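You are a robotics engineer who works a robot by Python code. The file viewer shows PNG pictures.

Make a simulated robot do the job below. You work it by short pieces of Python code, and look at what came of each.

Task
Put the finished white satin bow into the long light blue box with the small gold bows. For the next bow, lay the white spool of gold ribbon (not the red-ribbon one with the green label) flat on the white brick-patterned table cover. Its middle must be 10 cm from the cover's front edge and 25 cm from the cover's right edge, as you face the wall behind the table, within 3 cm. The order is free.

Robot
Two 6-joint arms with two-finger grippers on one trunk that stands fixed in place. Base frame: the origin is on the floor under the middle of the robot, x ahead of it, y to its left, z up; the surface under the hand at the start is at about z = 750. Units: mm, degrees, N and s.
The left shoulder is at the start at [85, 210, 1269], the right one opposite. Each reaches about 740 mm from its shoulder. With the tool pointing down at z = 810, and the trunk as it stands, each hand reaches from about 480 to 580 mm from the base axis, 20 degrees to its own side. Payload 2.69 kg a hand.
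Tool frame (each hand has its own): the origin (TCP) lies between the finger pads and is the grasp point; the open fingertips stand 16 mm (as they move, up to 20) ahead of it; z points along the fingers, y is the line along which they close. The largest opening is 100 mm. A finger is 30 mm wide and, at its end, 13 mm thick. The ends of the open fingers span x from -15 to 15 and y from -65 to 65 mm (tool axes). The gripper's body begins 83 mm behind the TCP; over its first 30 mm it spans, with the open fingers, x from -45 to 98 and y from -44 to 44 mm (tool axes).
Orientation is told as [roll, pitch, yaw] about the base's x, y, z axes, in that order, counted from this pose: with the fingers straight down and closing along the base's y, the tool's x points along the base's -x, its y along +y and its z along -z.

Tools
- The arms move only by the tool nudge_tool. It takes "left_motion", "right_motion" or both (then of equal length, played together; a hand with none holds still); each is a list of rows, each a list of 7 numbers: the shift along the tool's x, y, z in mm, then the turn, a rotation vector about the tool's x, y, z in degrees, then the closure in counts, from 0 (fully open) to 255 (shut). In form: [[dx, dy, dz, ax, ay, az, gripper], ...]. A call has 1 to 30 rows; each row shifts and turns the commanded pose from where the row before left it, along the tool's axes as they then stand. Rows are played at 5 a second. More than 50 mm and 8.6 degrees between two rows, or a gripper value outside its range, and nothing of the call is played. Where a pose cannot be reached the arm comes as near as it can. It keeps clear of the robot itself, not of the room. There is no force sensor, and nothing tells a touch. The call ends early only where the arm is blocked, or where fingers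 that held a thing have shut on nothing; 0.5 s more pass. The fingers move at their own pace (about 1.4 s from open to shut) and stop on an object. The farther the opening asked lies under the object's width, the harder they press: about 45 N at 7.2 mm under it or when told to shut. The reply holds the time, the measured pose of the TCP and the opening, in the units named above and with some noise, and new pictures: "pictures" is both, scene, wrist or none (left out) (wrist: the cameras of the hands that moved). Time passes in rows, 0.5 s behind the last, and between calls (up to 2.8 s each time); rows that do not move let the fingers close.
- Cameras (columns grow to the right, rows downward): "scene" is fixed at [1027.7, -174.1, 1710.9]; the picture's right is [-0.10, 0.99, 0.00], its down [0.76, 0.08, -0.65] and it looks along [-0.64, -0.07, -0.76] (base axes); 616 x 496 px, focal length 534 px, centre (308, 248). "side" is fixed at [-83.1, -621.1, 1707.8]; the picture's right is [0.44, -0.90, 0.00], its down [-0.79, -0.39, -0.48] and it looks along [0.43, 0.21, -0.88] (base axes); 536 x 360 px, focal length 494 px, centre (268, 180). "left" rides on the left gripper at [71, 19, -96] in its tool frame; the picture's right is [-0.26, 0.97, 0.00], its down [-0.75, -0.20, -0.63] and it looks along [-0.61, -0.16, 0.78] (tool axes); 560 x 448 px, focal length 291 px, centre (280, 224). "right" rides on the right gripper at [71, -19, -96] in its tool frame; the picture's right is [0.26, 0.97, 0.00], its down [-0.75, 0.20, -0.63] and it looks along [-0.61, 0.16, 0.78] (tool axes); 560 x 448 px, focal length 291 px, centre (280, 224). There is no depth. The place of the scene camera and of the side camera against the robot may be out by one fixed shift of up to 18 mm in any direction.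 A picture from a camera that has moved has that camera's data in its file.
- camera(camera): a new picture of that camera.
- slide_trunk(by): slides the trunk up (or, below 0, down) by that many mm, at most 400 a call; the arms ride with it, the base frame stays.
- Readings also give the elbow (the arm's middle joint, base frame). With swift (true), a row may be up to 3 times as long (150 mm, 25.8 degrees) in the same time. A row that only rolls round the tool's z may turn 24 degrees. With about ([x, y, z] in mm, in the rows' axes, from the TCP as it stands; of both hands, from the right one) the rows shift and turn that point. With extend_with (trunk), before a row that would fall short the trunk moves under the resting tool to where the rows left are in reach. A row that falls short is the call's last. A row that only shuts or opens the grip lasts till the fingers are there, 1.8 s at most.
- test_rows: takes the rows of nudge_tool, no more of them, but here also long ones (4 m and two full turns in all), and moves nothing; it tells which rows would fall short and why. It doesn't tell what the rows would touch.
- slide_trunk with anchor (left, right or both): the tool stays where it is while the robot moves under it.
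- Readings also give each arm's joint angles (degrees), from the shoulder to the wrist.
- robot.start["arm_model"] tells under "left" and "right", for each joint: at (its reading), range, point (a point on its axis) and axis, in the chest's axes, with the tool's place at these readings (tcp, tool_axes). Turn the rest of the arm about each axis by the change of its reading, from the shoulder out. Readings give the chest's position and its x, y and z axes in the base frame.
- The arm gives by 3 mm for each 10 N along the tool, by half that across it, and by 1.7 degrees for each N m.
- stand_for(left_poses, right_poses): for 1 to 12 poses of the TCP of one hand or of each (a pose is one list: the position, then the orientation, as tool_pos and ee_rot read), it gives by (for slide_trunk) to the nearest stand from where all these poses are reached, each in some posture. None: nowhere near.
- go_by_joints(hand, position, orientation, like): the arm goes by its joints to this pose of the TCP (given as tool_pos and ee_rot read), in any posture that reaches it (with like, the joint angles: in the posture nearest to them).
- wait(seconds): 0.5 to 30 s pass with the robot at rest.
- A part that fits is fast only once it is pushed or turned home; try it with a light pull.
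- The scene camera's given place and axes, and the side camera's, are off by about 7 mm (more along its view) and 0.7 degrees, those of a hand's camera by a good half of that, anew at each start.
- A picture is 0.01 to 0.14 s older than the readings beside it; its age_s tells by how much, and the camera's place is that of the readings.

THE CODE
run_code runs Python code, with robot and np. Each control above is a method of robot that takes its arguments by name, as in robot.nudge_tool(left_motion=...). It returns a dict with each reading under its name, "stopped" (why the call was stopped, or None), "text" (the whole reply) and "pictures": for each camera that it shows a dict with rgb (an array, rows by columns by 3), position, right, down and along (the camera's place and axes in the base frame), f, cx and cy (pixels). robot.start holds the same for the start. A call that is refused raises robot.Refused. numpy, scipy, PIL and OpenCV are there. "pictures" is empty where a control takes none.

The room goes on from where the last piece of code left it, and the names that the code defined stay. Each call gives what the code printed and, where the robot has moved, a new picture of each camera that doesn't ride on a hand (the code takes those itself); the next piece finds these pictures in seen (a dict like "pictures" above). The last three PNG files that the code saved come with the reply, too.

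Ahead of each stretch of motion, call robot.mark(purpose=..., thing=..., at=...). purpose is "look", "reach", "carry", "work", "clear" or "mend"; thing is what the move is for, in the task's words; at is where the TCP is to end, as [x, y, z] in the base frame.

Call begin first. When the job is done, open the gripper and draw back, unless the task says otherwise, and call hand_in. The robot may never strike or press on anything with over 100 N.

Request:
begin()

```text
The code runs in /workdir/runs/start0.
time_s: 0.0
left_tool_pos: [562.3, 211.9, 869.5]
left_ee_rot: [0.0, 0.0, 0.1]
left_width: 100.1
left_joint angles: [50.7, 4.1, 0.0, 42.0, 8.7, -90.4, 10.3]
left_elbow: [321.8, 193.8, 1101.5]
right_tool_pos: [291.2, -303.7, 1056.4]
right_ee_rot: [0.0, 0.1, 0.0]
right_width: 100.1
right_joint angles: [-34.8, 145.4, 0.0, 125.3, -58.0, 30.8, -155.9]
right_elbow: [184.8, -388.1, 1458.7]
trunk travel left (down, up): [-820.0, 120.0]
chest position: [0.5, -0.6, 1262.8]
chest axes: [[1.0, 0.0002, -0.0002], [-0.0002, 1.0, 0.0001], [0.0002, -0.0001, 1.0]]
at 0 s; pictures: scene, side
```

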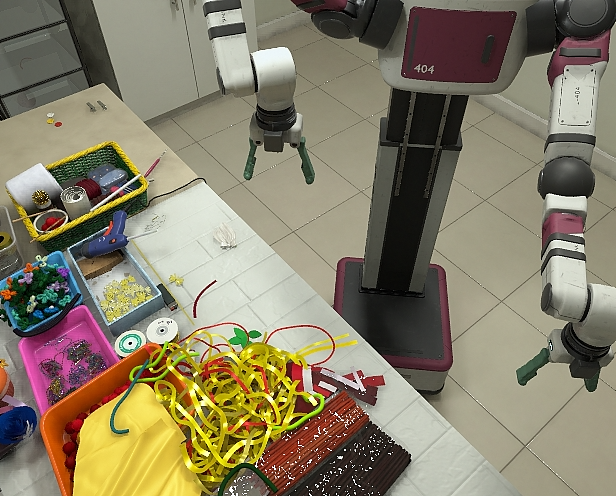

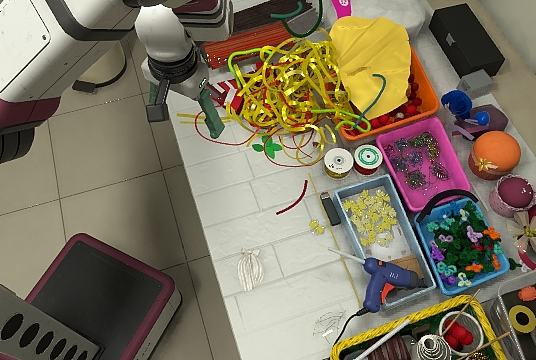

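```python
from PIL import Image
import json
S=robot.start
print(S.keys())
for k,v in S['pictures'].items():
    print(k,{a:b for a,b in v.items() if a!='rgb'})
print(S['arm_model'])
def save(p,name,box=None,sc=2):
    im=Image.fromarray(np.asarray(p['rgb']).astype(np.uint8))
    if box: im=im.crop(box)
    im=im.resize((int(im.width*sc),int(im.height*sc)),Image.LANCZOS); im.save(name)
save(S['pictures']['scene'],'a.png',sc=2.5)
save(S['pictures']['side'],'b.png',sc=3)
r=robot.camera(camera='right'); print(r['text'])
save(r['pictures']['right'],'c.png',sc=2)
```

```text
dict_keys(['stopped', 'text', 'time_s', 'left_tool_pos', 'left_ee_rot', 'left_width', 'left_joint angles', 'left_elbow', 'right_tool_pos', 'right_ee_rot', 'right_width', 'right_joint angles', 'right_elbow', 'trunk travel left (down, up)', 'chest position', 'chest axes', 'pictures', 'arm_model'])
scene {'position': array([1027.7, -174.1, 1710.9]), 'right': array([-0.1047,  0.9945,  0.    ]), 'down': array([ 0.7577,  0.0797, -0.6477]), 'along': array([-0.6442, -0.0678, -0.7619]), 'f': 533.5, 'cx': 308.0, 'cy': 248.0, 'age_s': 0.04}
right {'position': array([ 220.7, -323. , 1151.3]), 'right': array([-2.581e-01,  9.661e-01,  7.000e-04]), 'down': array([0.7504, 0.2001, 0.6299]), 'along': array([ 0.6084,  0.1631, -0.7767]), 'f': 291.3, 'cx': 280.0, 'cy': 224.0, 'age_s': 0.05}
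left {'position': array([489.9, 232. , 965.6]), 'right': array([ 2.558e-01,  9.667e-01, -3.000e-04]), 'down': array([ 0.7513, -0.1986,  0.6293]), 'along': array([ 0.6084, -0.1612, -0.7771]), 'f': 291.3, 'cx': 280.0, 'cy': 224.0, 'age_s': 0.037}
side {'position': array([ -83.1, -621.1, 1707.8]), 'right': array([ 0.4408, -0.8976,  0.    ]), 'down': array([-0.7896, -0.3878, -0.4755]), 'along': array([ 0.4268,  0.2096, -0.8797]), 'f': 494.5, 'cx': 268.0, 'cy': 180.0, 'age_s': 0.103}
{'left': {'at': [50.72, 4.11, 0.0, 42.03, 8.71, -90.43, 10.34], 'range': [[-66.0, 170.0], [-23.0, 147.0], [0.0, 0.0], [2.0, 144.0], [-164.0, 164.0], [-115.0, 115.0], [-172.0, 172.0]], 'point': [[69.8, 148.1, 0.1], [84.5, 210.3, 6.7], [149.6, 207.4, -49.9], [318.8, 194.2, -161.6], [393.9, 184.8, -188.2], [561.5, 212.3, -186.9], [561.5, 212.3, -241.9]], 'axis': [[0.0, -0.9554, -0.2954], [0.6329, -0.2287, 0.7397], [0.0, 0.0, 0.0], [-0.1751, -0.9729, -0.151], [-0.9839, 0.1784, -0.008], [-0.1784, -0.984, 0.0004], [-0.0003, 0.0005, 1.0]], 'slides': [False, False, False, False, False, False, False], 'tcp': [561.6, 212.2, -391.9], 'tool_axes': [[-1.0, -0.0012, -0.0003], [-0.0012, 1.0, -0.0005], [0.0003, -0.0005, -1.0]]}, 'right': {'at': [-34.79, 145.41, 0.0, 125.29, -57.99, 30.75, -155.89], 'range': [[-66.0, 170.0], [-23.0, 147.0], [0.0, 0.0], [2.0, 144.0], [-164.0, 164.0], [-115.0, 115.0], [-172.0, 172.0]], 'point': [[69.8, -147.9, 0.1], [59.0, -211.1, 3.3], [89.4, -262.9, 65.3], [183.1, -388.5, 194.8], [239.2, -388.9, 137.5], [290.6, -303.5, 0.0], [290.6, -303.5, -55.0]], 'axis': [[0.0, -0.9553, 0.2956], [-0.8214, 0.1687, 0.5449], [0.0, 0.0, 0.0], [0.4482, 0.7818, 0.4336], [0.4666, 0.2091, -0.8594], [-0.409, 0.9125, 0.0], [0.0, 0.0, -1.0]], 'slides': [False, False, False, False, False, False, False], 'tcp':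 [290.6, -303.5, -205.0], 'tool_axes': [[-1.0, -0.0005, 0.0], [-0.0005, 1.0, 0.0], [0.0, 0.0, -1.0]]}}
taken
at 0 s; pictures: a.png, b.png, c.png
```

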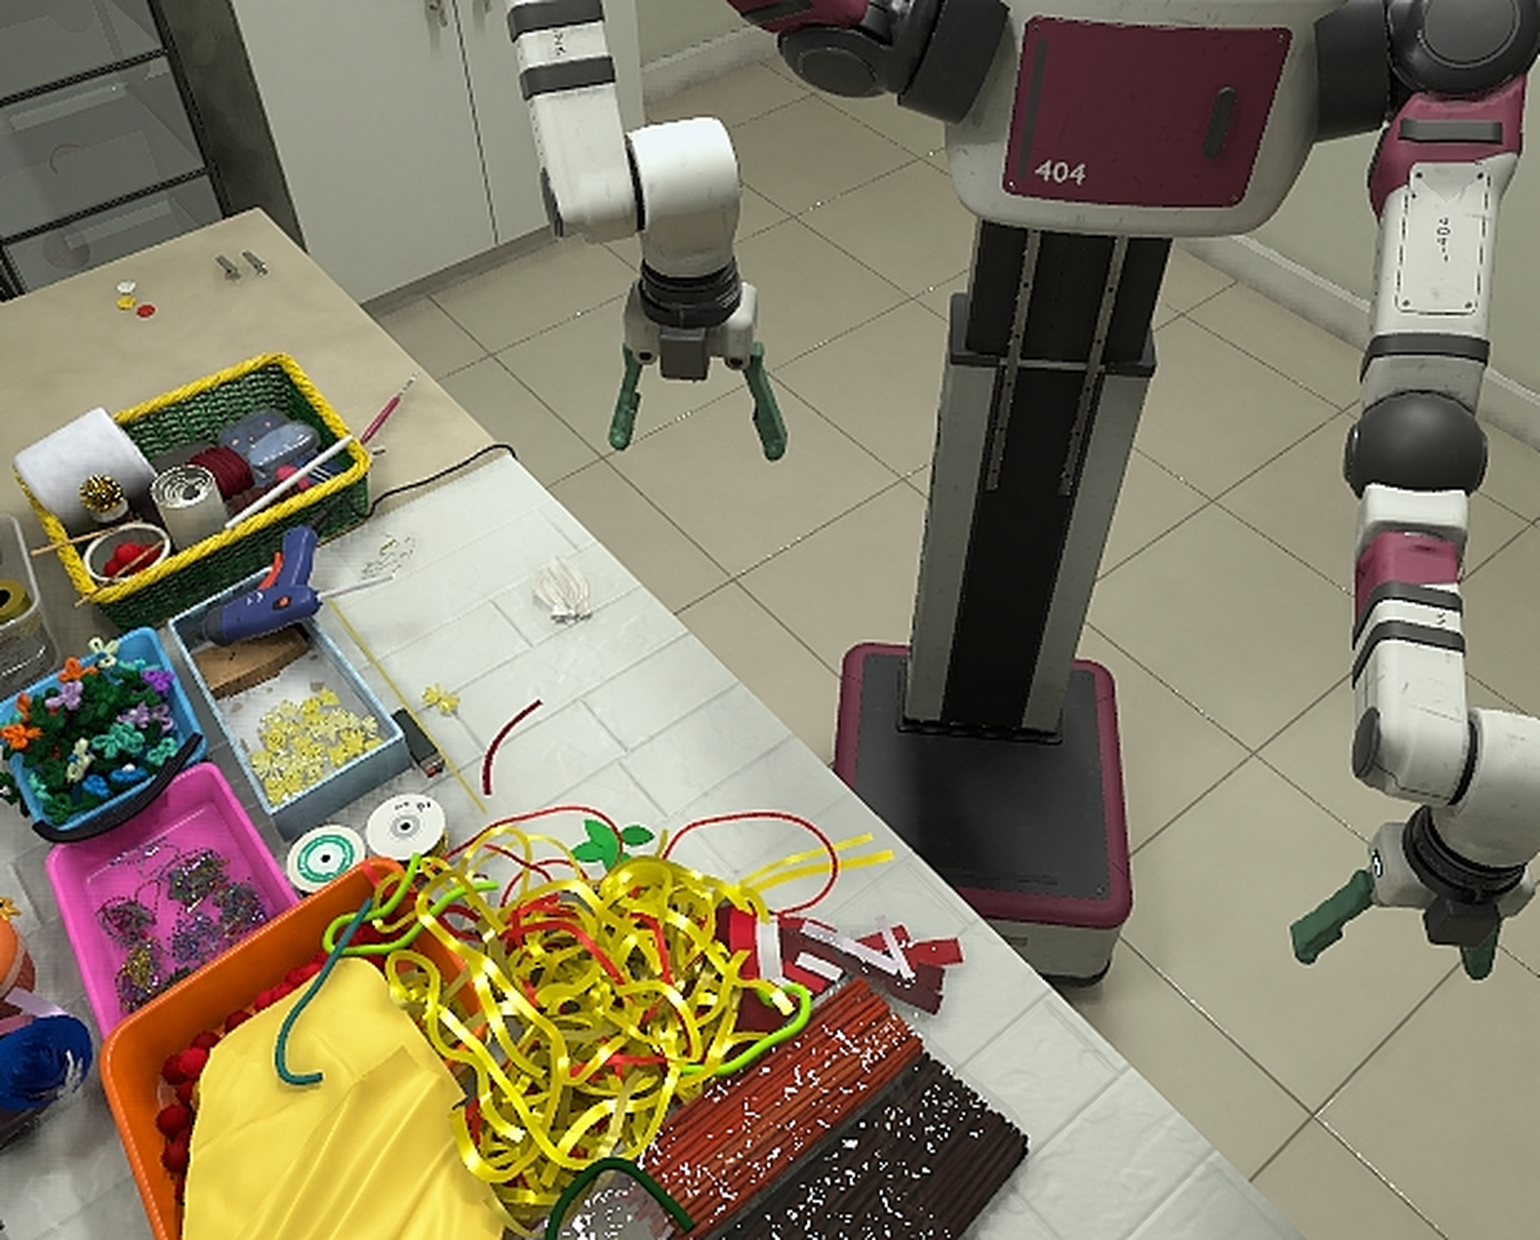

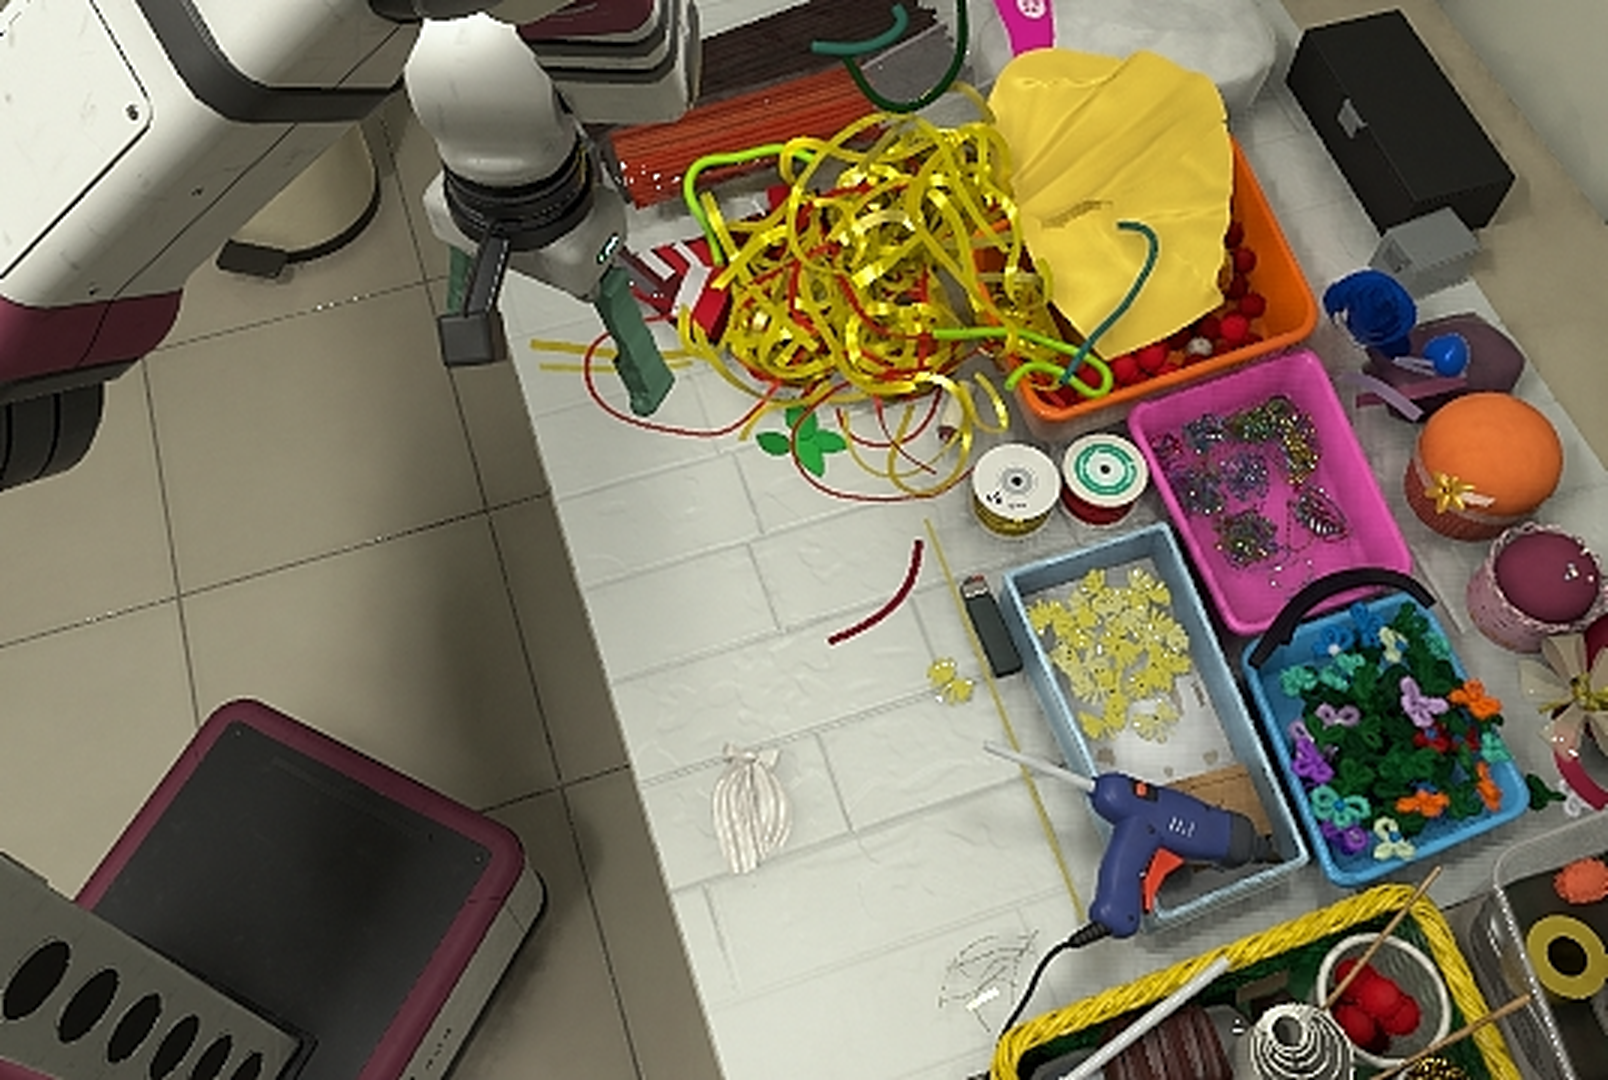

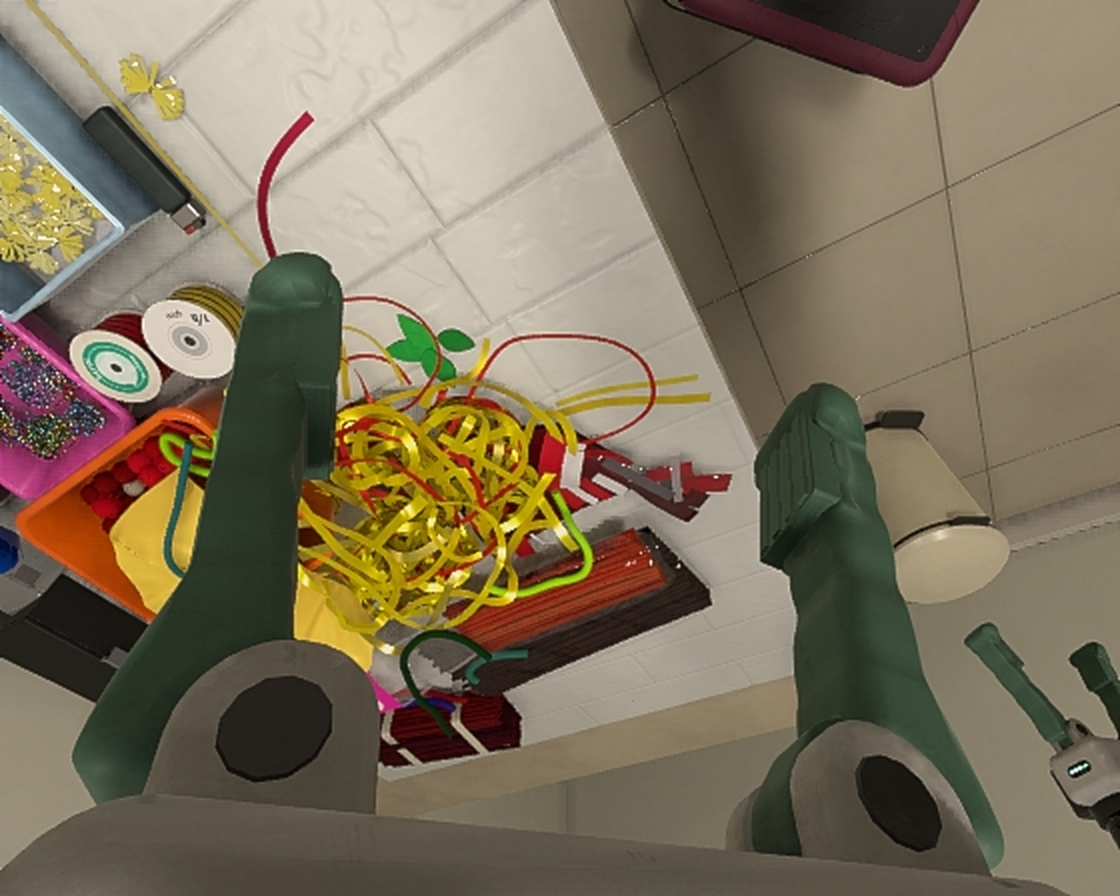

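```python
P0=dict(S['pictures']); P0['right']=r['pictures']['right']
def ray(p,u,v):
    d=np.array(p['along'])+np.array(p['right'])*(u-p['cx'])/p['f']+np.array(p['down'])*(v-p['cy'])/p['f']
    return np.array(p['position'],float),d/np.linalg.norm(d)
def onz(p,u,v,z):
    o,d=ray(p,u,v); return o+d*(z-o[2])/d[2]
def proj(p,X):
    q=np.array(X,float)-np.array(p['position']); a=q@np.array(p['along'])
    return np.array([p['cx']+p['f']*(q@np.array(p['right']))/a,p['cy']+p['f']*(q@np.array(p['down']))/a])
def tri(obs):
    A=np.zeros((3,3));b=np.zeros(3);rs=[]
    for p,u,v in obs:
        o,d=ray(p,u,v);M=np.eye(3)-np.outer(d,d);A+=M;b+=M@o;rs.append((o,d))
    X=np.linalg.solve(A,b)
    return X.round(1),[round(float(np.linalg.norm(np.cross(X-o,d))),1) for o,d in rs]
sc,sd,rc=P0['scene'],P0['side'],P0['right']
pts={'gold spool':((405,826),(1016,481),(190,341)),
'red spool':((325,858),(1104,468),(116,368)),
'pipe end':((541,703),(831,641),(309,116)),
'small bow':((440,699),(950,681),(152,88)),
'yel end1':((891,855),(531,345),(710,398)),
'yel end2':((872,838),(540,367),(697,378)),
'leaf tip':((654,834),(756,441),(474,344)),
'box corner':((404,738),(1003,576),(125,228)),
}
for k,(a,b,c) in pts.items():
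    A=(sc,a[0]/2.5,a[1]/2.5);B=(sd,b[0]/3,b[1]/3);C=(rc,c[0]/2,c[1]/2)
    print(k,tri([A,B,C]),tri([A,B]),tri([A,C]),tri([B,C]))
save(sc,'a.png',(130,160,290,300),7)
save(sd,'b.png',(200,220,380,360),7)
save(sd,'c.png',(300,120,460,320),6)
```

```text
gold spool (array([ 484.6, -523.7,  777.8]), [6.1, 8.4, 2.7]) (array([ 484.6, -522.8,  775.6]), [7.1, 7.1]) (array([ 487.4, -528.6,  776.2]), [0.8, 0.8]) (array([ 472.7, -518. ,  793.5]), [1.9, 1.9])
red spool (array([ 521.5, -577.7,  780.2]), [6.2, 8.3, 2.8]) (array([ 521.9, -576.6,  778.3]), [7.2, 7.2]) (array([ 524.1, -583.1,  778.2]), [0.6, 0.6]) (array([ 509.2, -570.8,  794.6]), [1.2, 1.2])
pipe end (array([ 324.6, -451.9,  742. ]), [5.6, 8.6, 3.4]) (array([ 324. , -450.5,  739.8]), [7.0, 7.0]) (array([ 326.6, -456.5,  739.5]), [0.4, 0.4]) (array([ 317.7, -448.4,  758.6]), [4.0, 4.0])
small bow (array([ 332.6, -541.2,  746.1]), [6.7, 9.2, 2.8]) (array([ 332.1, -540.3,  743.7]), [7.8, 7.8]) (array([ 334.6, -547. ,  743. ]), [0.9, 0.9]) (array([ 326. , -535.3,  759.8]), [3.9, 3.9])
yel end1 (array([ 450.9, -128.2,  745.5]), [6.4, 9.6, 3.6]) (array([ 449.1, -126.8,  743.5]), [7.9, 7.9]) (array([ 454. , -132.3,  746.2]), [1.8, 1.8]) (array([ 309.3, -249.6,  995.8]), [0.8, 0.8])
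yel end2 (array([ 436.1, -145.3,  744.6]), [5.8, 9.6, 4.1]) (array([ 434.3, -143.5,  742.9]), [7.6, 7.6]) (array([ 439.1, -149.4,  745. ]), [1.0, 1.0]) (array([ 339.1, -226.1,  924.2]), [3.1, 3.1])
leaf tip (array([ 451.3, -327.5,  744.6]), [5.5, 9.1, 4.1]) (array([ 449.6, -326.2,  741.2]), [7.0, 7.0]) (array([ 454.9, -330.9,  745.3]), [1.0, 1.0]) (array([ 432.3, -329.7,  776.4]), [3.9, 3.9])
box corner (array([ 404.8, -546.2,  786.6]), [6.0, 9.1, 3.9]) (array([ 404.4, -544.9,  783.2]), [7.3, 7.3]) (array([ 407.6, -551.5,  784.8]), [0.2, 0.2]) (array([ 395. , -539.9,  802.2]), [3.4, 3.4])
at 0 s; pictures: a.png, b.png, c.png
```

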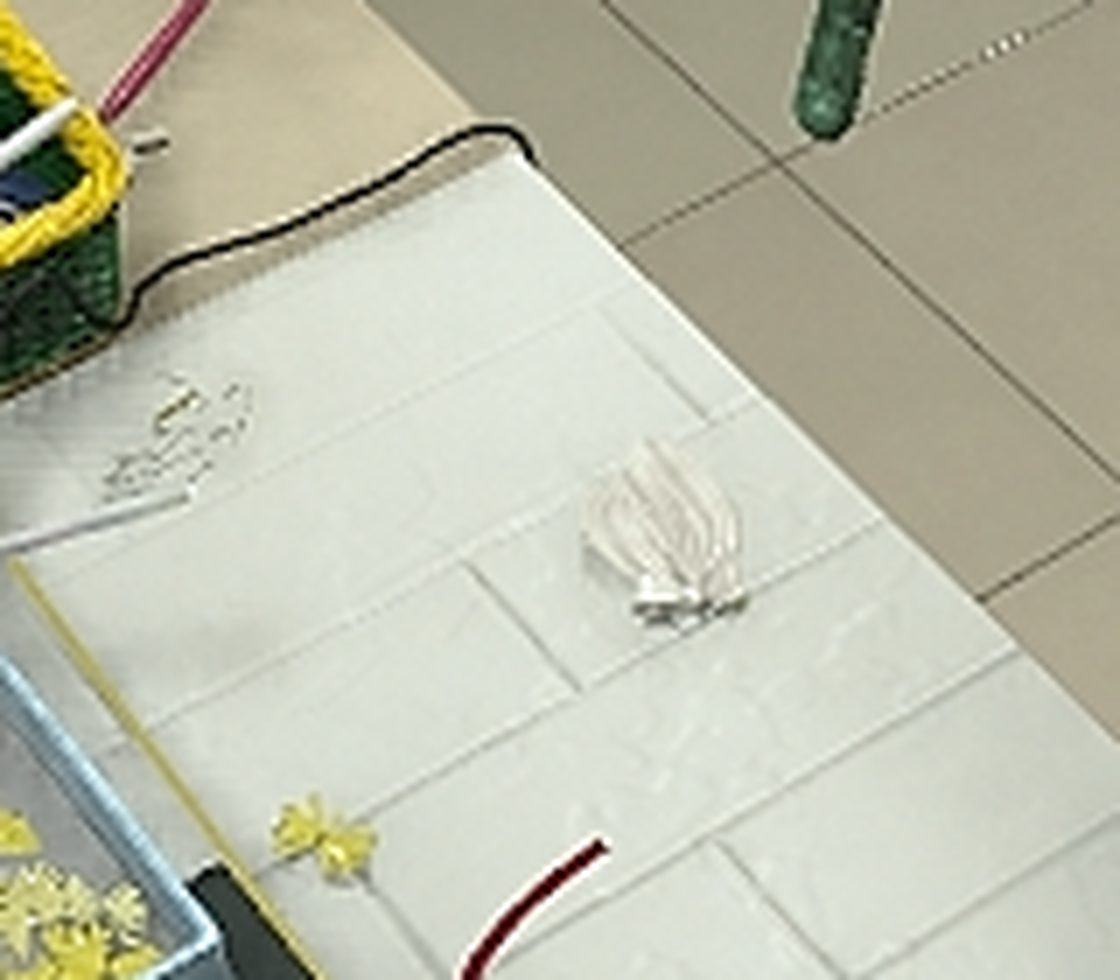

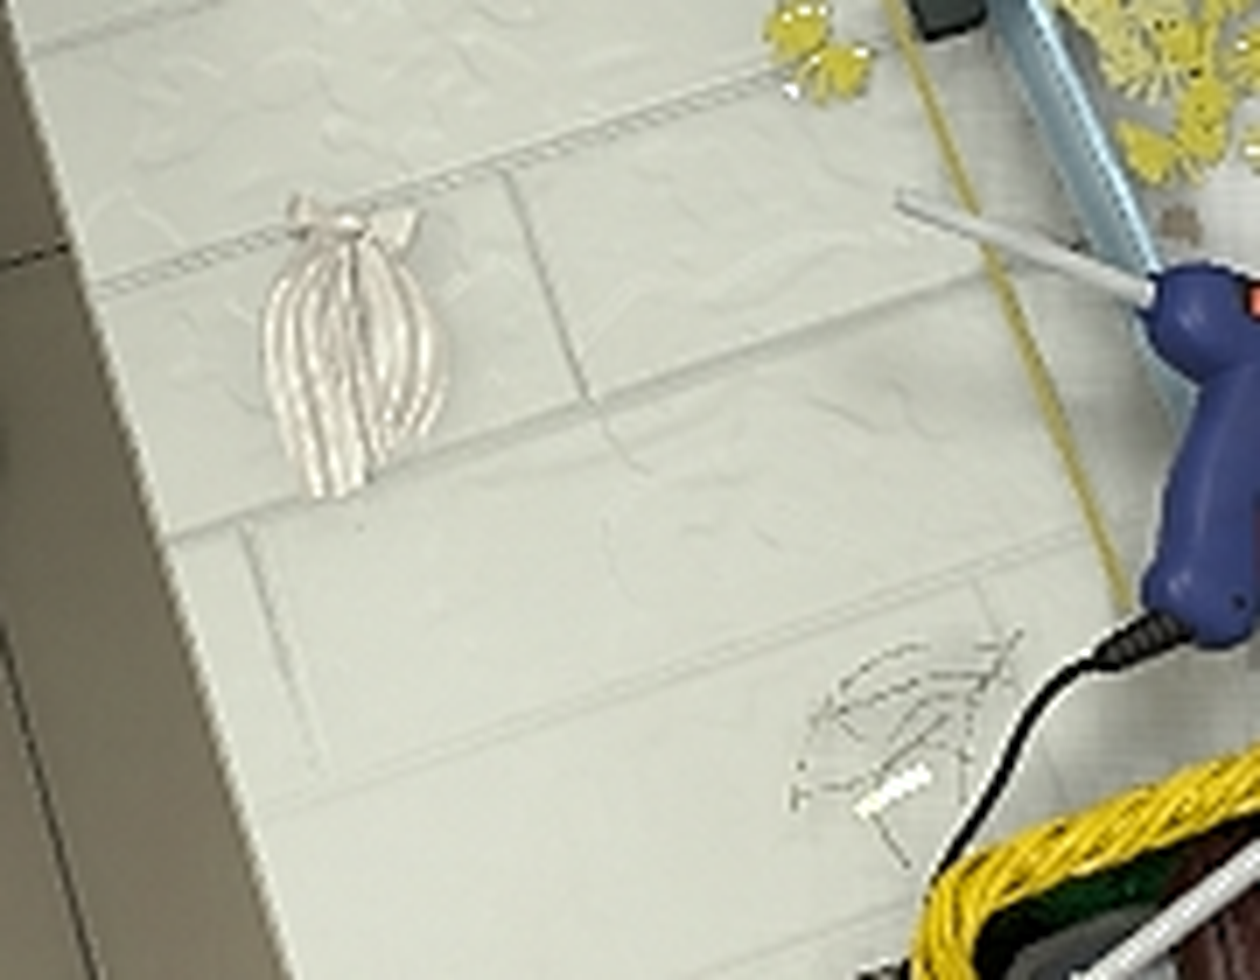

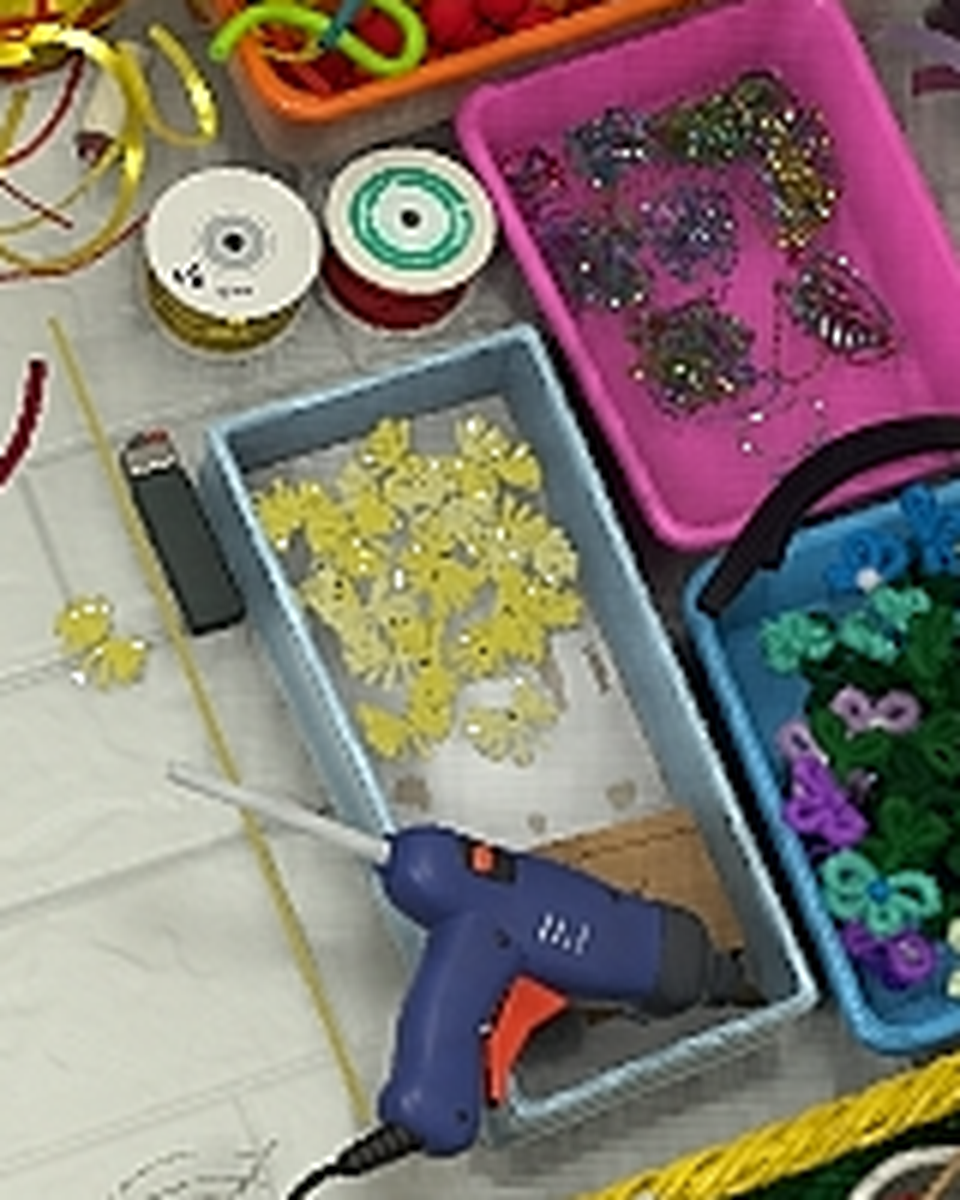

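```python
save(P0['left'],'a.png',sc=2)
save(sc,'b.png',(60,220,240,380),6)
save(rc,'c.png',(0,0,240,230),5)
for z in (745,750):
  print(z,'corner',onz(sc,130+520/7,160+152/7,z),'right edge',onz(sc,130+150/7,160+335/7,z),'front',onz(sc,130+1120/7,160+745/7,z),onz(sc,1300/2.5,1240/2.5,z))
  print('side front',onz(sd,200+298/7,360,z),onz(sd,200+8/7,220,z),onz(sd,510/3,350/3,z))
  print('rc front',onz(rc,548/2,0,z),onz(rc,757/2,450/2,z))
  print('bow',onz(sd,200+345/7,220+220/7,z+8),onz(sd,200+335/7,220+495/7,z+3),onz(sd,200+265/7,220+350/7,z+3),onz(sd,200+447/7,220+360/7,z+3))
  print('bow sc',onz(sc,130+685/7,160+605/7,z+8),onz(sc,130+650/7,160+440/7,z+3))
```

```text
745 corner [   9.97371258 -558.28655844  745.        ] right edge [ 119.60376048 -669.34841491  745.        ] front [ 270.89734649 -295.53539111  745.        ] [724.58269596 157.05362144 745.        ]
side front [  23.6393125  -516.29848743  745.        ] [ 234.9792504  -306.94759708  745.        ] [ 434.95251083 -107.06501486  745.        ]
rc front [ 232.51879949 -326.43746484  745.        ] [495.50301672 -65.63847458 745.        ]
bow [ 214.96627828 -432.27781179  753.        ] [ 142.75688797 -466.02156863  748.        ] [ 171.41345874 -428.65769903  748.        ] [ 191.77880986 -476.85531419  748.        ]
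bow sc [ 232.75623436 -448.14975545  753.        ] [ 154.55722537 -477.26627563  748.        ]
750 corner [  15.24199236 -556.29780931  750.        ] right edge [ 124.3045382  -666.78475193  750.        ] front [ 274.81495004 -294.90677847  750.        ] [726.15178854 155.33939833 750.        ]
side front [  23.08499534 -516.84274124  750.        ] [ 233.32740552 -308.57904911  750.        ] [ 432.26216751 -109.73449442  750.        ]
rc front [ 232.37335524 -326.39516278  750.        ] [492.12124196 -68.80561125 750.        ]
bow [ 213.40539496 -433.26661671  758.        ] [ 141.58030489 -466.8294371   753.        ] [ 170.08759159 -429.66021154  753.        ] [ 190.34685107 -477.60674514  753.        ]
bow sc [ 236.9056433  -446.71928382  758.        ] [ 159.09114776 -475.69204012  753.        ]
at 0 s; pictures: a.png, b.png, c.png
```

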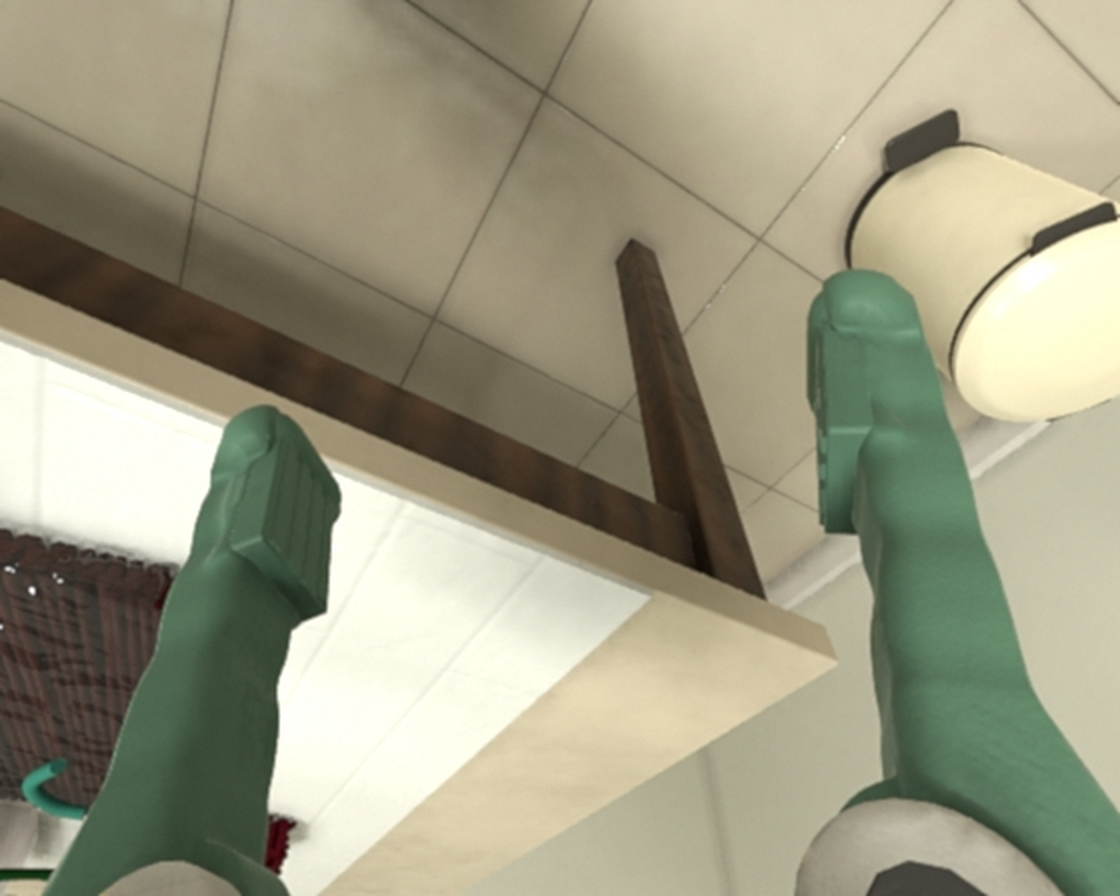

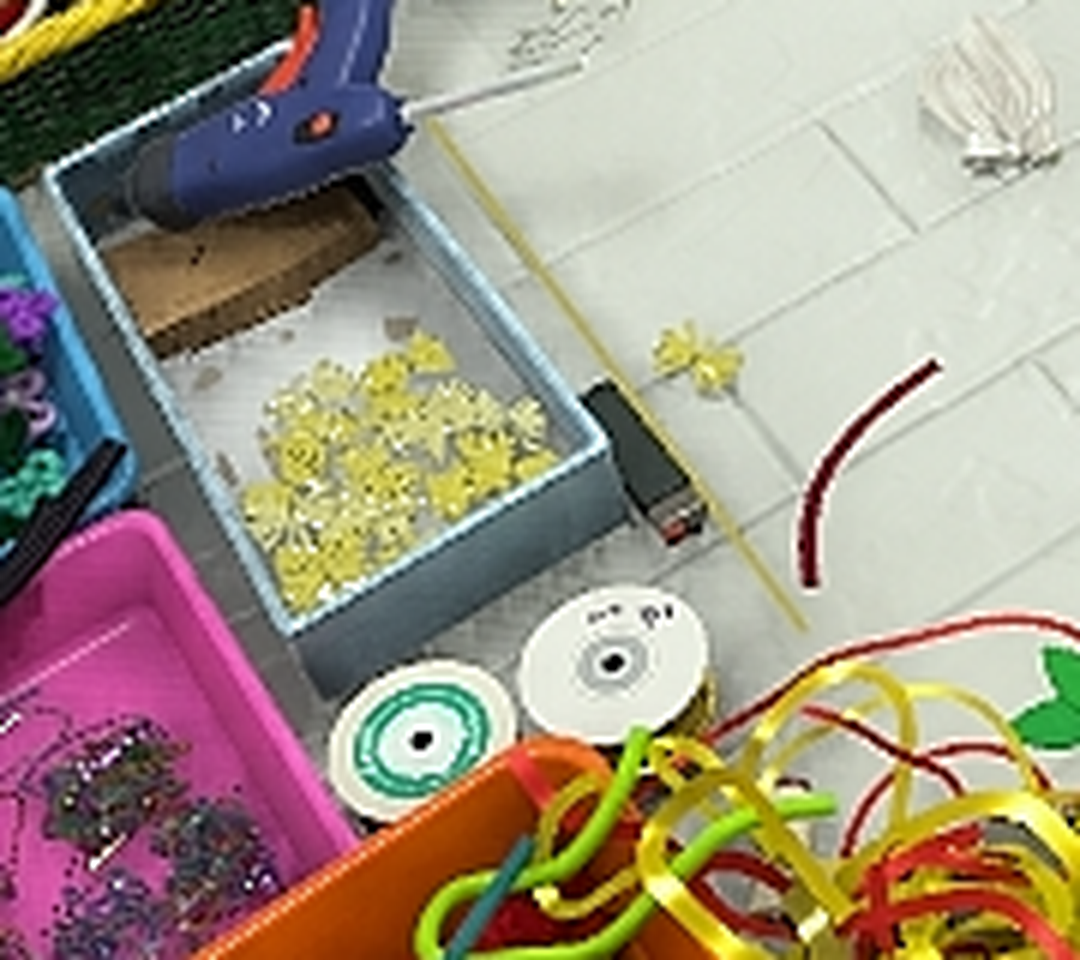

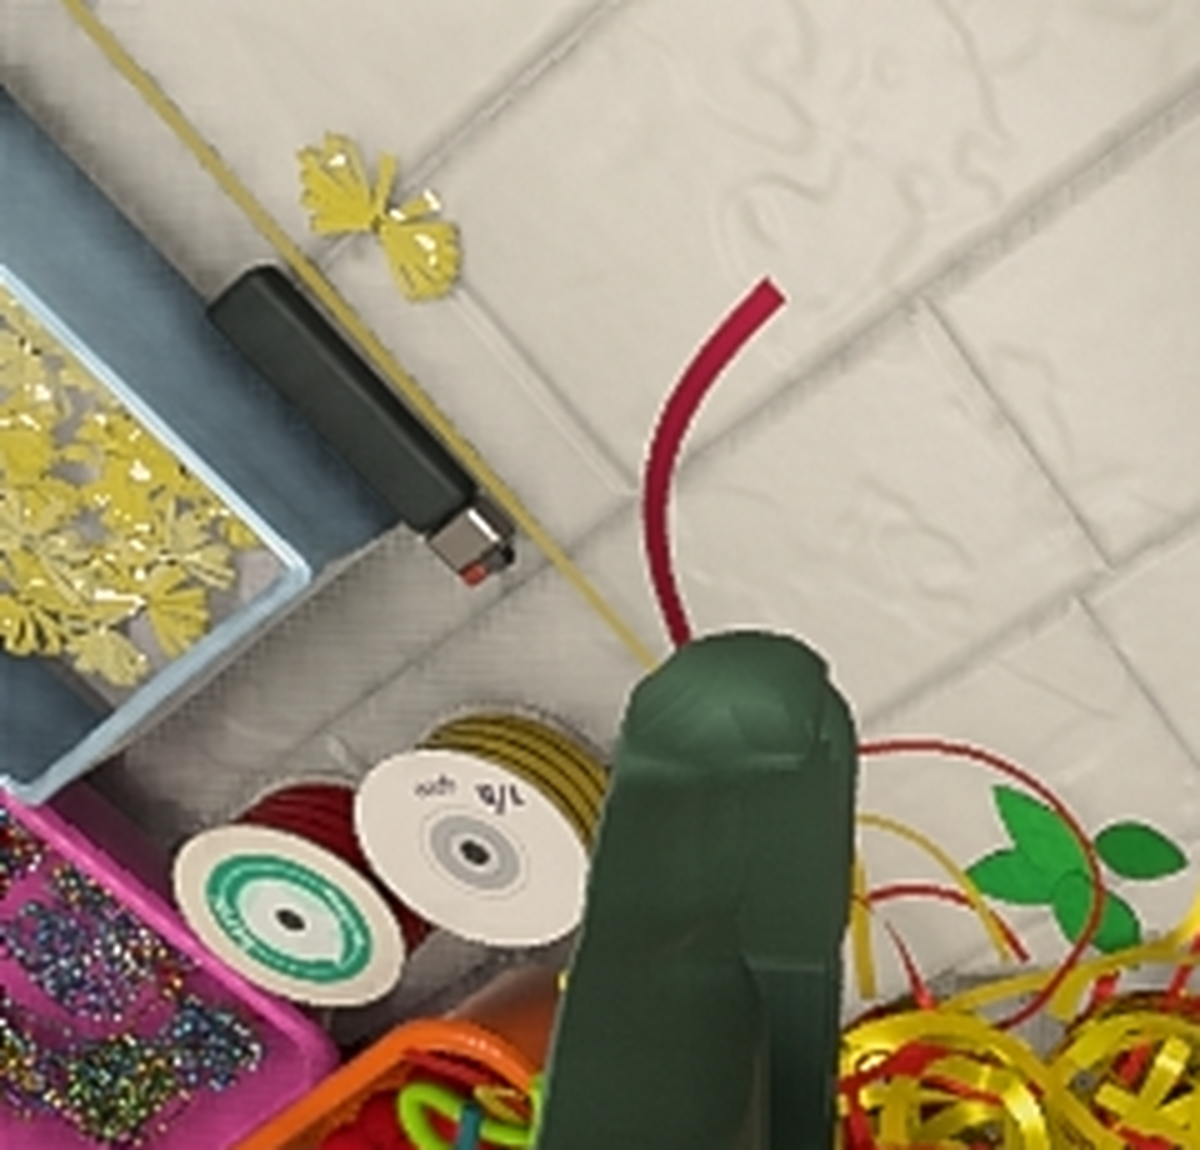

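```python
from scipy.spatial.transform import Rotation as Rot
from scipy.optimize import least_squares
views={'sc':('scene',sc),'sd':('side',sd),'rc':('right',rc)}
OBS={}
def add(name,view,u,v): OBS.setdefault(name,{})[view]=(u,v)
def addc(view,org,s,d):
    for k,(u,v) in d.items(): add(k,view,org[0]+u/s,org[1]+v/s)
addc('sc',(60,220),6,{'gold':(612,662),'red':(421,740),'bFL':(607,440),'bBL':(287,632),'bBR':(45,175),'pipe1':(938,364),'pipe2':(810,586),'sbow':(697,361),'stick':(582,66),'T_strip':(806,630),'T_j1':(820,122),'T_j2':(917,232),'T_j3':(1035,364)})
addc('sd',(300,120),6,{'gold':(233,241),'red':(410,217),'bFL':(212,432),'bBL':(530,327),'bBR':(815,998),'pipe2':(38,362),'sbow':(100,643),'stick':(170,770),'T_strip':(53,318)})
addc('sd',(200,220),7,{'T_j2':(503,172),'T_j1':(590,400)})
addc('rc',(0,0),5,{'gold':(475,852),'red':(291,920),'bFL':(308,572),'bBL':(25,797),'pipe1':(777,288),'sbow':(380,222),'T_j3':(922,302)})
addc('sd',(0,0),3,{'pipe1':(831,641),'T_y1':(531,345),'T_y2':(540,367),'leaf':(756,441),'T_j3':(779,655),'tipRR':(645,412)})
addc('sc',(0,0),2.5,{'T_y1':(891,855),'T_y2':(872,838),'leaf':(654,834),'tipRR':(618,447),'tipRL':(775,457),'tipLR':(1304,960),'tipLL':(1480,975)})
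addc('rc',(0,0),2,{'T_y1':(710,398),'T_y2':(697,378),'leaf':(474,344)})
KNOWN={'tipRR':[291,-360.5,1042],'tipRL':[291,-247,1042],'tipLR':[562,155.4,855],'tipLL':[562,268.4,855]}
cams=['scene','side','right']
def corr(p,c):
    R=np.array([p['right'],p['down'],p['along']]).T
    R2=R@Rot.from_rotvec(np.radians(c[3:])).as_matrix()
    q=dict(p);q['position']=np.array(p['position'])+R@c[:3];q['right'],q['down'],q['along']=R2.T
    return q
def BA(verbose=True):
    names=[k for k in OBS if len(OBS[k])>1 or k in KNOWN]
    X0=[KNOWN[k] if k in KNOWN else tri([(views[v][1],*uv) for v,uv in OBS[k].items()])[0] for k in names]
    x0=np.r_[np.zeros(18),np.zeros(3),748,np.ravel(X0)]
    def res(x):
        C={c:x[6*i:6*i+6] for i,c in enumerate(cams)};sh=x[18:21];zt=x[21];X=x[22:].reshape(-1,3)
        V={v:corr(p,C[c]) for v,(c,p) in views.items()}
        out=[(V['sc']['position']-sc['position']-sh)/5,(V['sd']['position']-sd['position']-sh)/5,sh/9,C['scene'][3:]/.5,C['side'][3:]/.5,C['right'][:3]/2.5,C['right'][3:]/.3,[(zt-750)/8]]
        for k,Xk in zip(names,X):
            for v,uv in OBS[k].items(): out.append((proj(V[v],Xk)-uv)/(1.0 if k in KNOWN or views[v][0]=='right' else .6))
            if k in KNOWN: out.append((Xk-KNOWN[k])/3)
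            if k.startswith('T_'): out.append([(Xk[2]-zt)/.7])
        return np.concatenate(out)
    s=least_squares(res,x0,loss='soft_l1');x=s.x
    C={c:x[6*i:6*i+6] for i,c in enumerate(cams)}
    V={v:corr(p,C[c]) for v,(c,p) in views.items()}
    PT=dict(zip(names,x[22:].reshape(-1,3)))
    if verbose:
        print({k:v.round(2) for k,v in C.items()},'shift',x[18:21].round(1),'zt',x[21].round(1),'cost',s.cost)
        for k in names: print(k,PT[k].round(1),{v:(proj(V[v],PT[k])-uv).round(1).tolist() for v,uv in OBS[k].items()})
    return C,V,PT,x[21]
C,V,PT,zt=BA()
np.set_printoptions(precision=1,suppress=True)
z=zt
print('corner',onz(V['sc'],130+520/7,160+152/7,z),'right edge',onz(V['sc'],130+150/7,160+335/7,z),'front',onz(V['sc'],130+1120/7,160+745/7,z),onz(V['sc'],1300/2.5,1240/2.5,z))
print('side front',onz(V['sd'],200+298/7,360,z),onz(V['sd'],200+8/7,220,z),onz(V['sd'],510/3,350/3,z))
print('rc front',onz(V['rc'],548/2,0,z),onz(V['rc'],757/2,450/2,z))
print('bow',onz(V['sd'],200+345/7,220+220/7,z+8),onz(V['sd'],200+335/7,220+495/7,z+3),onz(V['sd'],200+265/7,220+350/7,z+3),onz(V['sd'],200+447/7,220+360/7,z+3))
print('bow sc',onz(V['sc'],130+685/7,160+605/7,z+8),onz(V['sc'],130+650/7,160+440/7,z+3))
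print(tri([(V['sd'],200+345/7,220+220/7),(V['sc'],130+685/7,160+600/7)]),tri([(V['sd'],200+335/7,220+495/7),(V['sc'],130+660/7,160+440/7)]))
```

```text
{'scene': array([-1.89,  1.67,  0.98,  0.61,  0.24,  0.2 ]), 'side': array([12.73, -7.63,  6.99, -0.16, -0.13,  0.1 ]), 'right': array([ 0.25,  1.44, -5.45, -0.09, -0.02, -0.21])} shift [ 4.8 -3.7 -1.9] zt 755.4 cost 27.913157983235884
gold [ 481.6 -524.6  789.6] {'sc': [0.2, 0.1], 'sd': [-0.0, 0.1], 'rc': [-0.3, 0.3]}
red [ 518.  -578.2  791.2] {'sc': [0.2, 0.0], 'sd': [0.1, 0.1], 'rc': [-0.2, 0.1]}
bFL [ 401.4 -547.1  802.1] {'sc': [-0.1, 0.3], 'sd': [-0.5, -0.3], 'rc': [-0.6, -0.4]}
bBL [ 487.5 -632.   801.1] {'sc': [-0.1, -0.1], 'sd': [-0.0, 0.3], 'rc': [0.1, 0.5]}
bBR [ 301.6 -790.9  801.6] {'sc': [0.0, -0.0], 'sd': [0.0, -0.0]}
pipe1 [ 322.6 -452.7  756.6] {'sc': [-0.2, 0.1], 'rc': [-0.4, 0.6], 'sd': [-0.7, 0.3]}
pipe2 [ 423.8 -476.6  756.1] {'sc': [0.0, -0.0], 'sd': [0.1, 0.0]}
sbow [ 331.4 -541.3  759. ] {'sc': [0.1, -0.1], 'sd': [0.2, 0.1], 'rc': [0.1, 0.1]}
stick [ 265.8 -585.2  845.6] {'sc': [0.3, -0.0], 'sd': [0.2, 0.0]}
T_strip [ 442.4 -473.9  755.6] {'sc': [-0.1, 0.3], 'sd': [-0.2, 0.3]}
T_j1 [ 206.9 -525.5  755.4] {'sc': [-0.1, 0.1], 'sd': [-0.1, 0.0]}
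T_j2 [ 258.1 -474.2  755.3] {'sc': [0.2, -0.3], 'sd': [0.3, -0.1]}
T_j3 [ 315.4 -417.8  755.1] {'sc': [-0.3, -0.8], 'rc': [0.7, -0.4], 'sd': [0.3, -7.9]}
T_y1 [ 449.2 -133.1  755.5] {'sd': [-0.1, 0.2], 'sc': [-0.0, 0.2], 'rc': [0.0, -0.1]}
T_y2 [ 434.5 -150.   755.4] {'sd': [-0.1, 0.2], 'sc': [-0.3, 0.2], 'rc': [0.6, 0.3]}
leaf [ 448.9 -330.5  756.1] {'sd': [-0.2, -0.4], 'sc': [-0.3, 0.1], 'rc': [0.2, -0.8]}
tipRR [ 287.2 -360.9 1038.4] {'sd': [2.4, -0.5], 'sc': [1.7, -0.5]}
tipRL [ 291.3 -245.7 1041.5] {'sc': [-0.3, -0.1]}
tipLR [563.  152.7 853.6] {'sc': [0.4, -0.3]}
tipLL [563.4 269.9 855. ] {'sc': [-0.2, -0.2]}
corner [  -0.3 -554.3  755.4] right edge [ 109.7 -665.3  755.4] front [ 264.  -293.   755.4] [719.8 153.6 755.4]
side front [  33.3 -523.4  755.4] [ 241.6 -317.2  755.4] [ 438.6 -120.5  755.4]
rc front [ 230.9 -327.6  755.4] [489.9 -69.4 755.4]
bow [ 221.8 -440.8  763.4] [ 150.7 -474.   758.4] [ 178.9 -437.2  758.4] [ 199.  -484.7  758.4]
bow sc [ 225.  -444.8  763.4] [ 146.1 -473.7  758.4]
(array([ 222.4, -443. ,  764.1]), [2.2, 2.2]) (array([ 149.1, -471.9,  760.8]), [2.7, 2.7])
at 0 s; pictures: none, as the robot has not moved
```

```python
del OBS['T_j3']['sd']; del OBS['tipRR']['sd']
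C,V,PT,zt=BA(False); print(zt,C,PT['gold'],PT['bFL'],PT['bBL'],PT['bBR'])
print('orange corner',tri([(V['sd'],300+300/6,120+110/6),(V['sc'],60+560/6,220+745/6)]))
print('green end',tri([(V['sd'],300+220/6,120+52/6),(V['sc'],60+640/6,220+735/6)]))
g=PT['gold']
print('spool dia',np.linalg.norm(onz(V['sd'],300+145/6,120+243/6,g[2])-onz(V['sd'],300+322/6,120+243/6,g[2])))
AM=S['arm_model']['right']
def FK(q,chest=np.array([0.5,-0.6,1262.8]),allp=False):
    T=np.eye(4);pts=[]
    for i in range(7):
        a=np.array(AM['axis'][i]);p=np.array(AM['point'][i])
        pts.append(T[:3,:3]@p+T[:3,3]+chest)
        if np.linalg.norm(a)<.5: continue
        R=Rot.from_rotvec(a/np.linalg.norm(a)*np.radians(q[i]-AM['at'][i])).as_matrix()
        M=np.eye(4);M[:3,:3]=R;M[:3,3]=p-R@p;T=T@M
    pos=T[:3,:3]@np.array(AM['tcp'])+T[:3,3]+chest
    R=T[:3,:3]@np.array(AM['tool_axes']).T
    return (pos,R,pts) if allp else (pos,R)
R0=np.diag([-1.,1,-1])
def RPY(r): return Rot.from_euler('xyz',r,degrees=True).as_matrix()@R0
def toRPY(R): return Rot.from_matrix(R@R0).as_euler('xyz',degrees=True)
idx=[0,1,3,4,5,6];rng=np.array(AM['range'])[idx]
def IK(pos,R,q0,dz=0):
    ch=np.array([0.5,-0.6,1262.8+dz])
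    def f(x):
        q=np.zeros(7);q[idx]=x;p,Rq=FK(q,ch)
        return np.r_[p-pos,200*Rot.from_matrix(Rq@R.T).as_rotvec()]
    s=least_squares(f,np.clip(np.array(q0)[idx],rng[:,0]+.01,rng[:,1]-.01),bounds=(rng[:,0],rng[:,1]))
    q=np.zeros(7);q[idx]=s.x
    return q,np.linalg.norm(s.fun)
def allIK(pos,R,dz):
    out=[];rs=np.random.RandomState(0)
    for i in range(25):
        q0=np.zeros(7);q0[idx]=rs.uniform(rng[:,0],rng[:,1]);q,e=IK(pos,R,q0,dz)
        if e<.5 and not any(np.abs(q-o).max()<2 for o in out): out.append(q)
    return out
poses={'bow':[188,-458,770,0,0,23],'box':[385,-640,785,0,0,40],'spool':[481,-525,772,0,0,-56],'tgt':[249,-449,772,0,0,-56]}
for dz in (0,-100,-200,-300):
    print(dz)
    for k,p in poses.items(): print(' ',k,[q.round(0).tolist() for q in allIK(np.array(p[:3]),RPY(p[3:]),dz)])
print(robot.stand_for(right_poses=list(poses.values()))['text'])
```

```text
752.2843680336057 {'scene': array([-1.8,  2.8,  2.9,  0.7,  0.3,  0.2]), 'side': array([ 6. , -0.2,  5.4,  0. ,  0.1, -0. ]), 'right': array([ 1. , -0.4, -5. ,  0.1,  0. , -0.2])} [ 479.3 -524.4  786.5] [ 398.9 -547.   798.9] [ 485.3 -632.   797.9] [ 298.6 -791.7  797.9]
orange corner (array([ 525.7, -525.9,  809.8]), [2.0, 2.0])
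green end (array([ 527.2, -494.3,  824.3]), [0.2, 0.2])
spool dia 63.594200934884704
0
  bow [[-27.0, 39.0, 0.0, 104.0, 37.0, -75.0, -22.0], [-25.0, 53.0, 0.0, 82.0, -122.0, 61.0, 142.0]]
  box []
  spool []
  tgt [[-16.0, 35.0, 0.0, 99.0, 35.0, -82.0, 56.0], [-14.0, 49.0, 0.0, 78.0, -127.0, 69.0, -138.0]]
-100
  bow [[-39.0, 64.0, 0.0, 125.0, 52.0, -71.0, -2.0], [-36.0, 75.0, 0.0, 100.0, -107.0, 58.0, 156.0]]
  box []
  spool []
  tgt [[-22.0, 55.0, 0.0, 120.0, 51.0, -87.0, 74.0], [-20.0, 68.0, 0.0, 96.0, -113.0, 73.0, -125.0]]
-200
  bow []
  box [[37.0, 61.0, 0.0, 38.0, 48.0, -96.0, -73.0]]
  spool [[42.0, 46.0, 0.0, 52.0, 38.0, -102.0, 41.0], [46.0, 56.0, 0.0, 28.0, -140.0, 92.0, -159.0]]
  tgt []
-300
  bow []
  box [[43.0, 69.0, 0.0, 46.0, 51.0, -109.0, -70.0], [53.0, 76.0, 0.0, 14.0, -139.0, 98.0, 84.0]]
  spool [[52.0, 62.0, 0.0, 36.0, -140.0, 106.0, -156.0]]
  tgt []
by: None
at 0 s; pictures: scene, side
```

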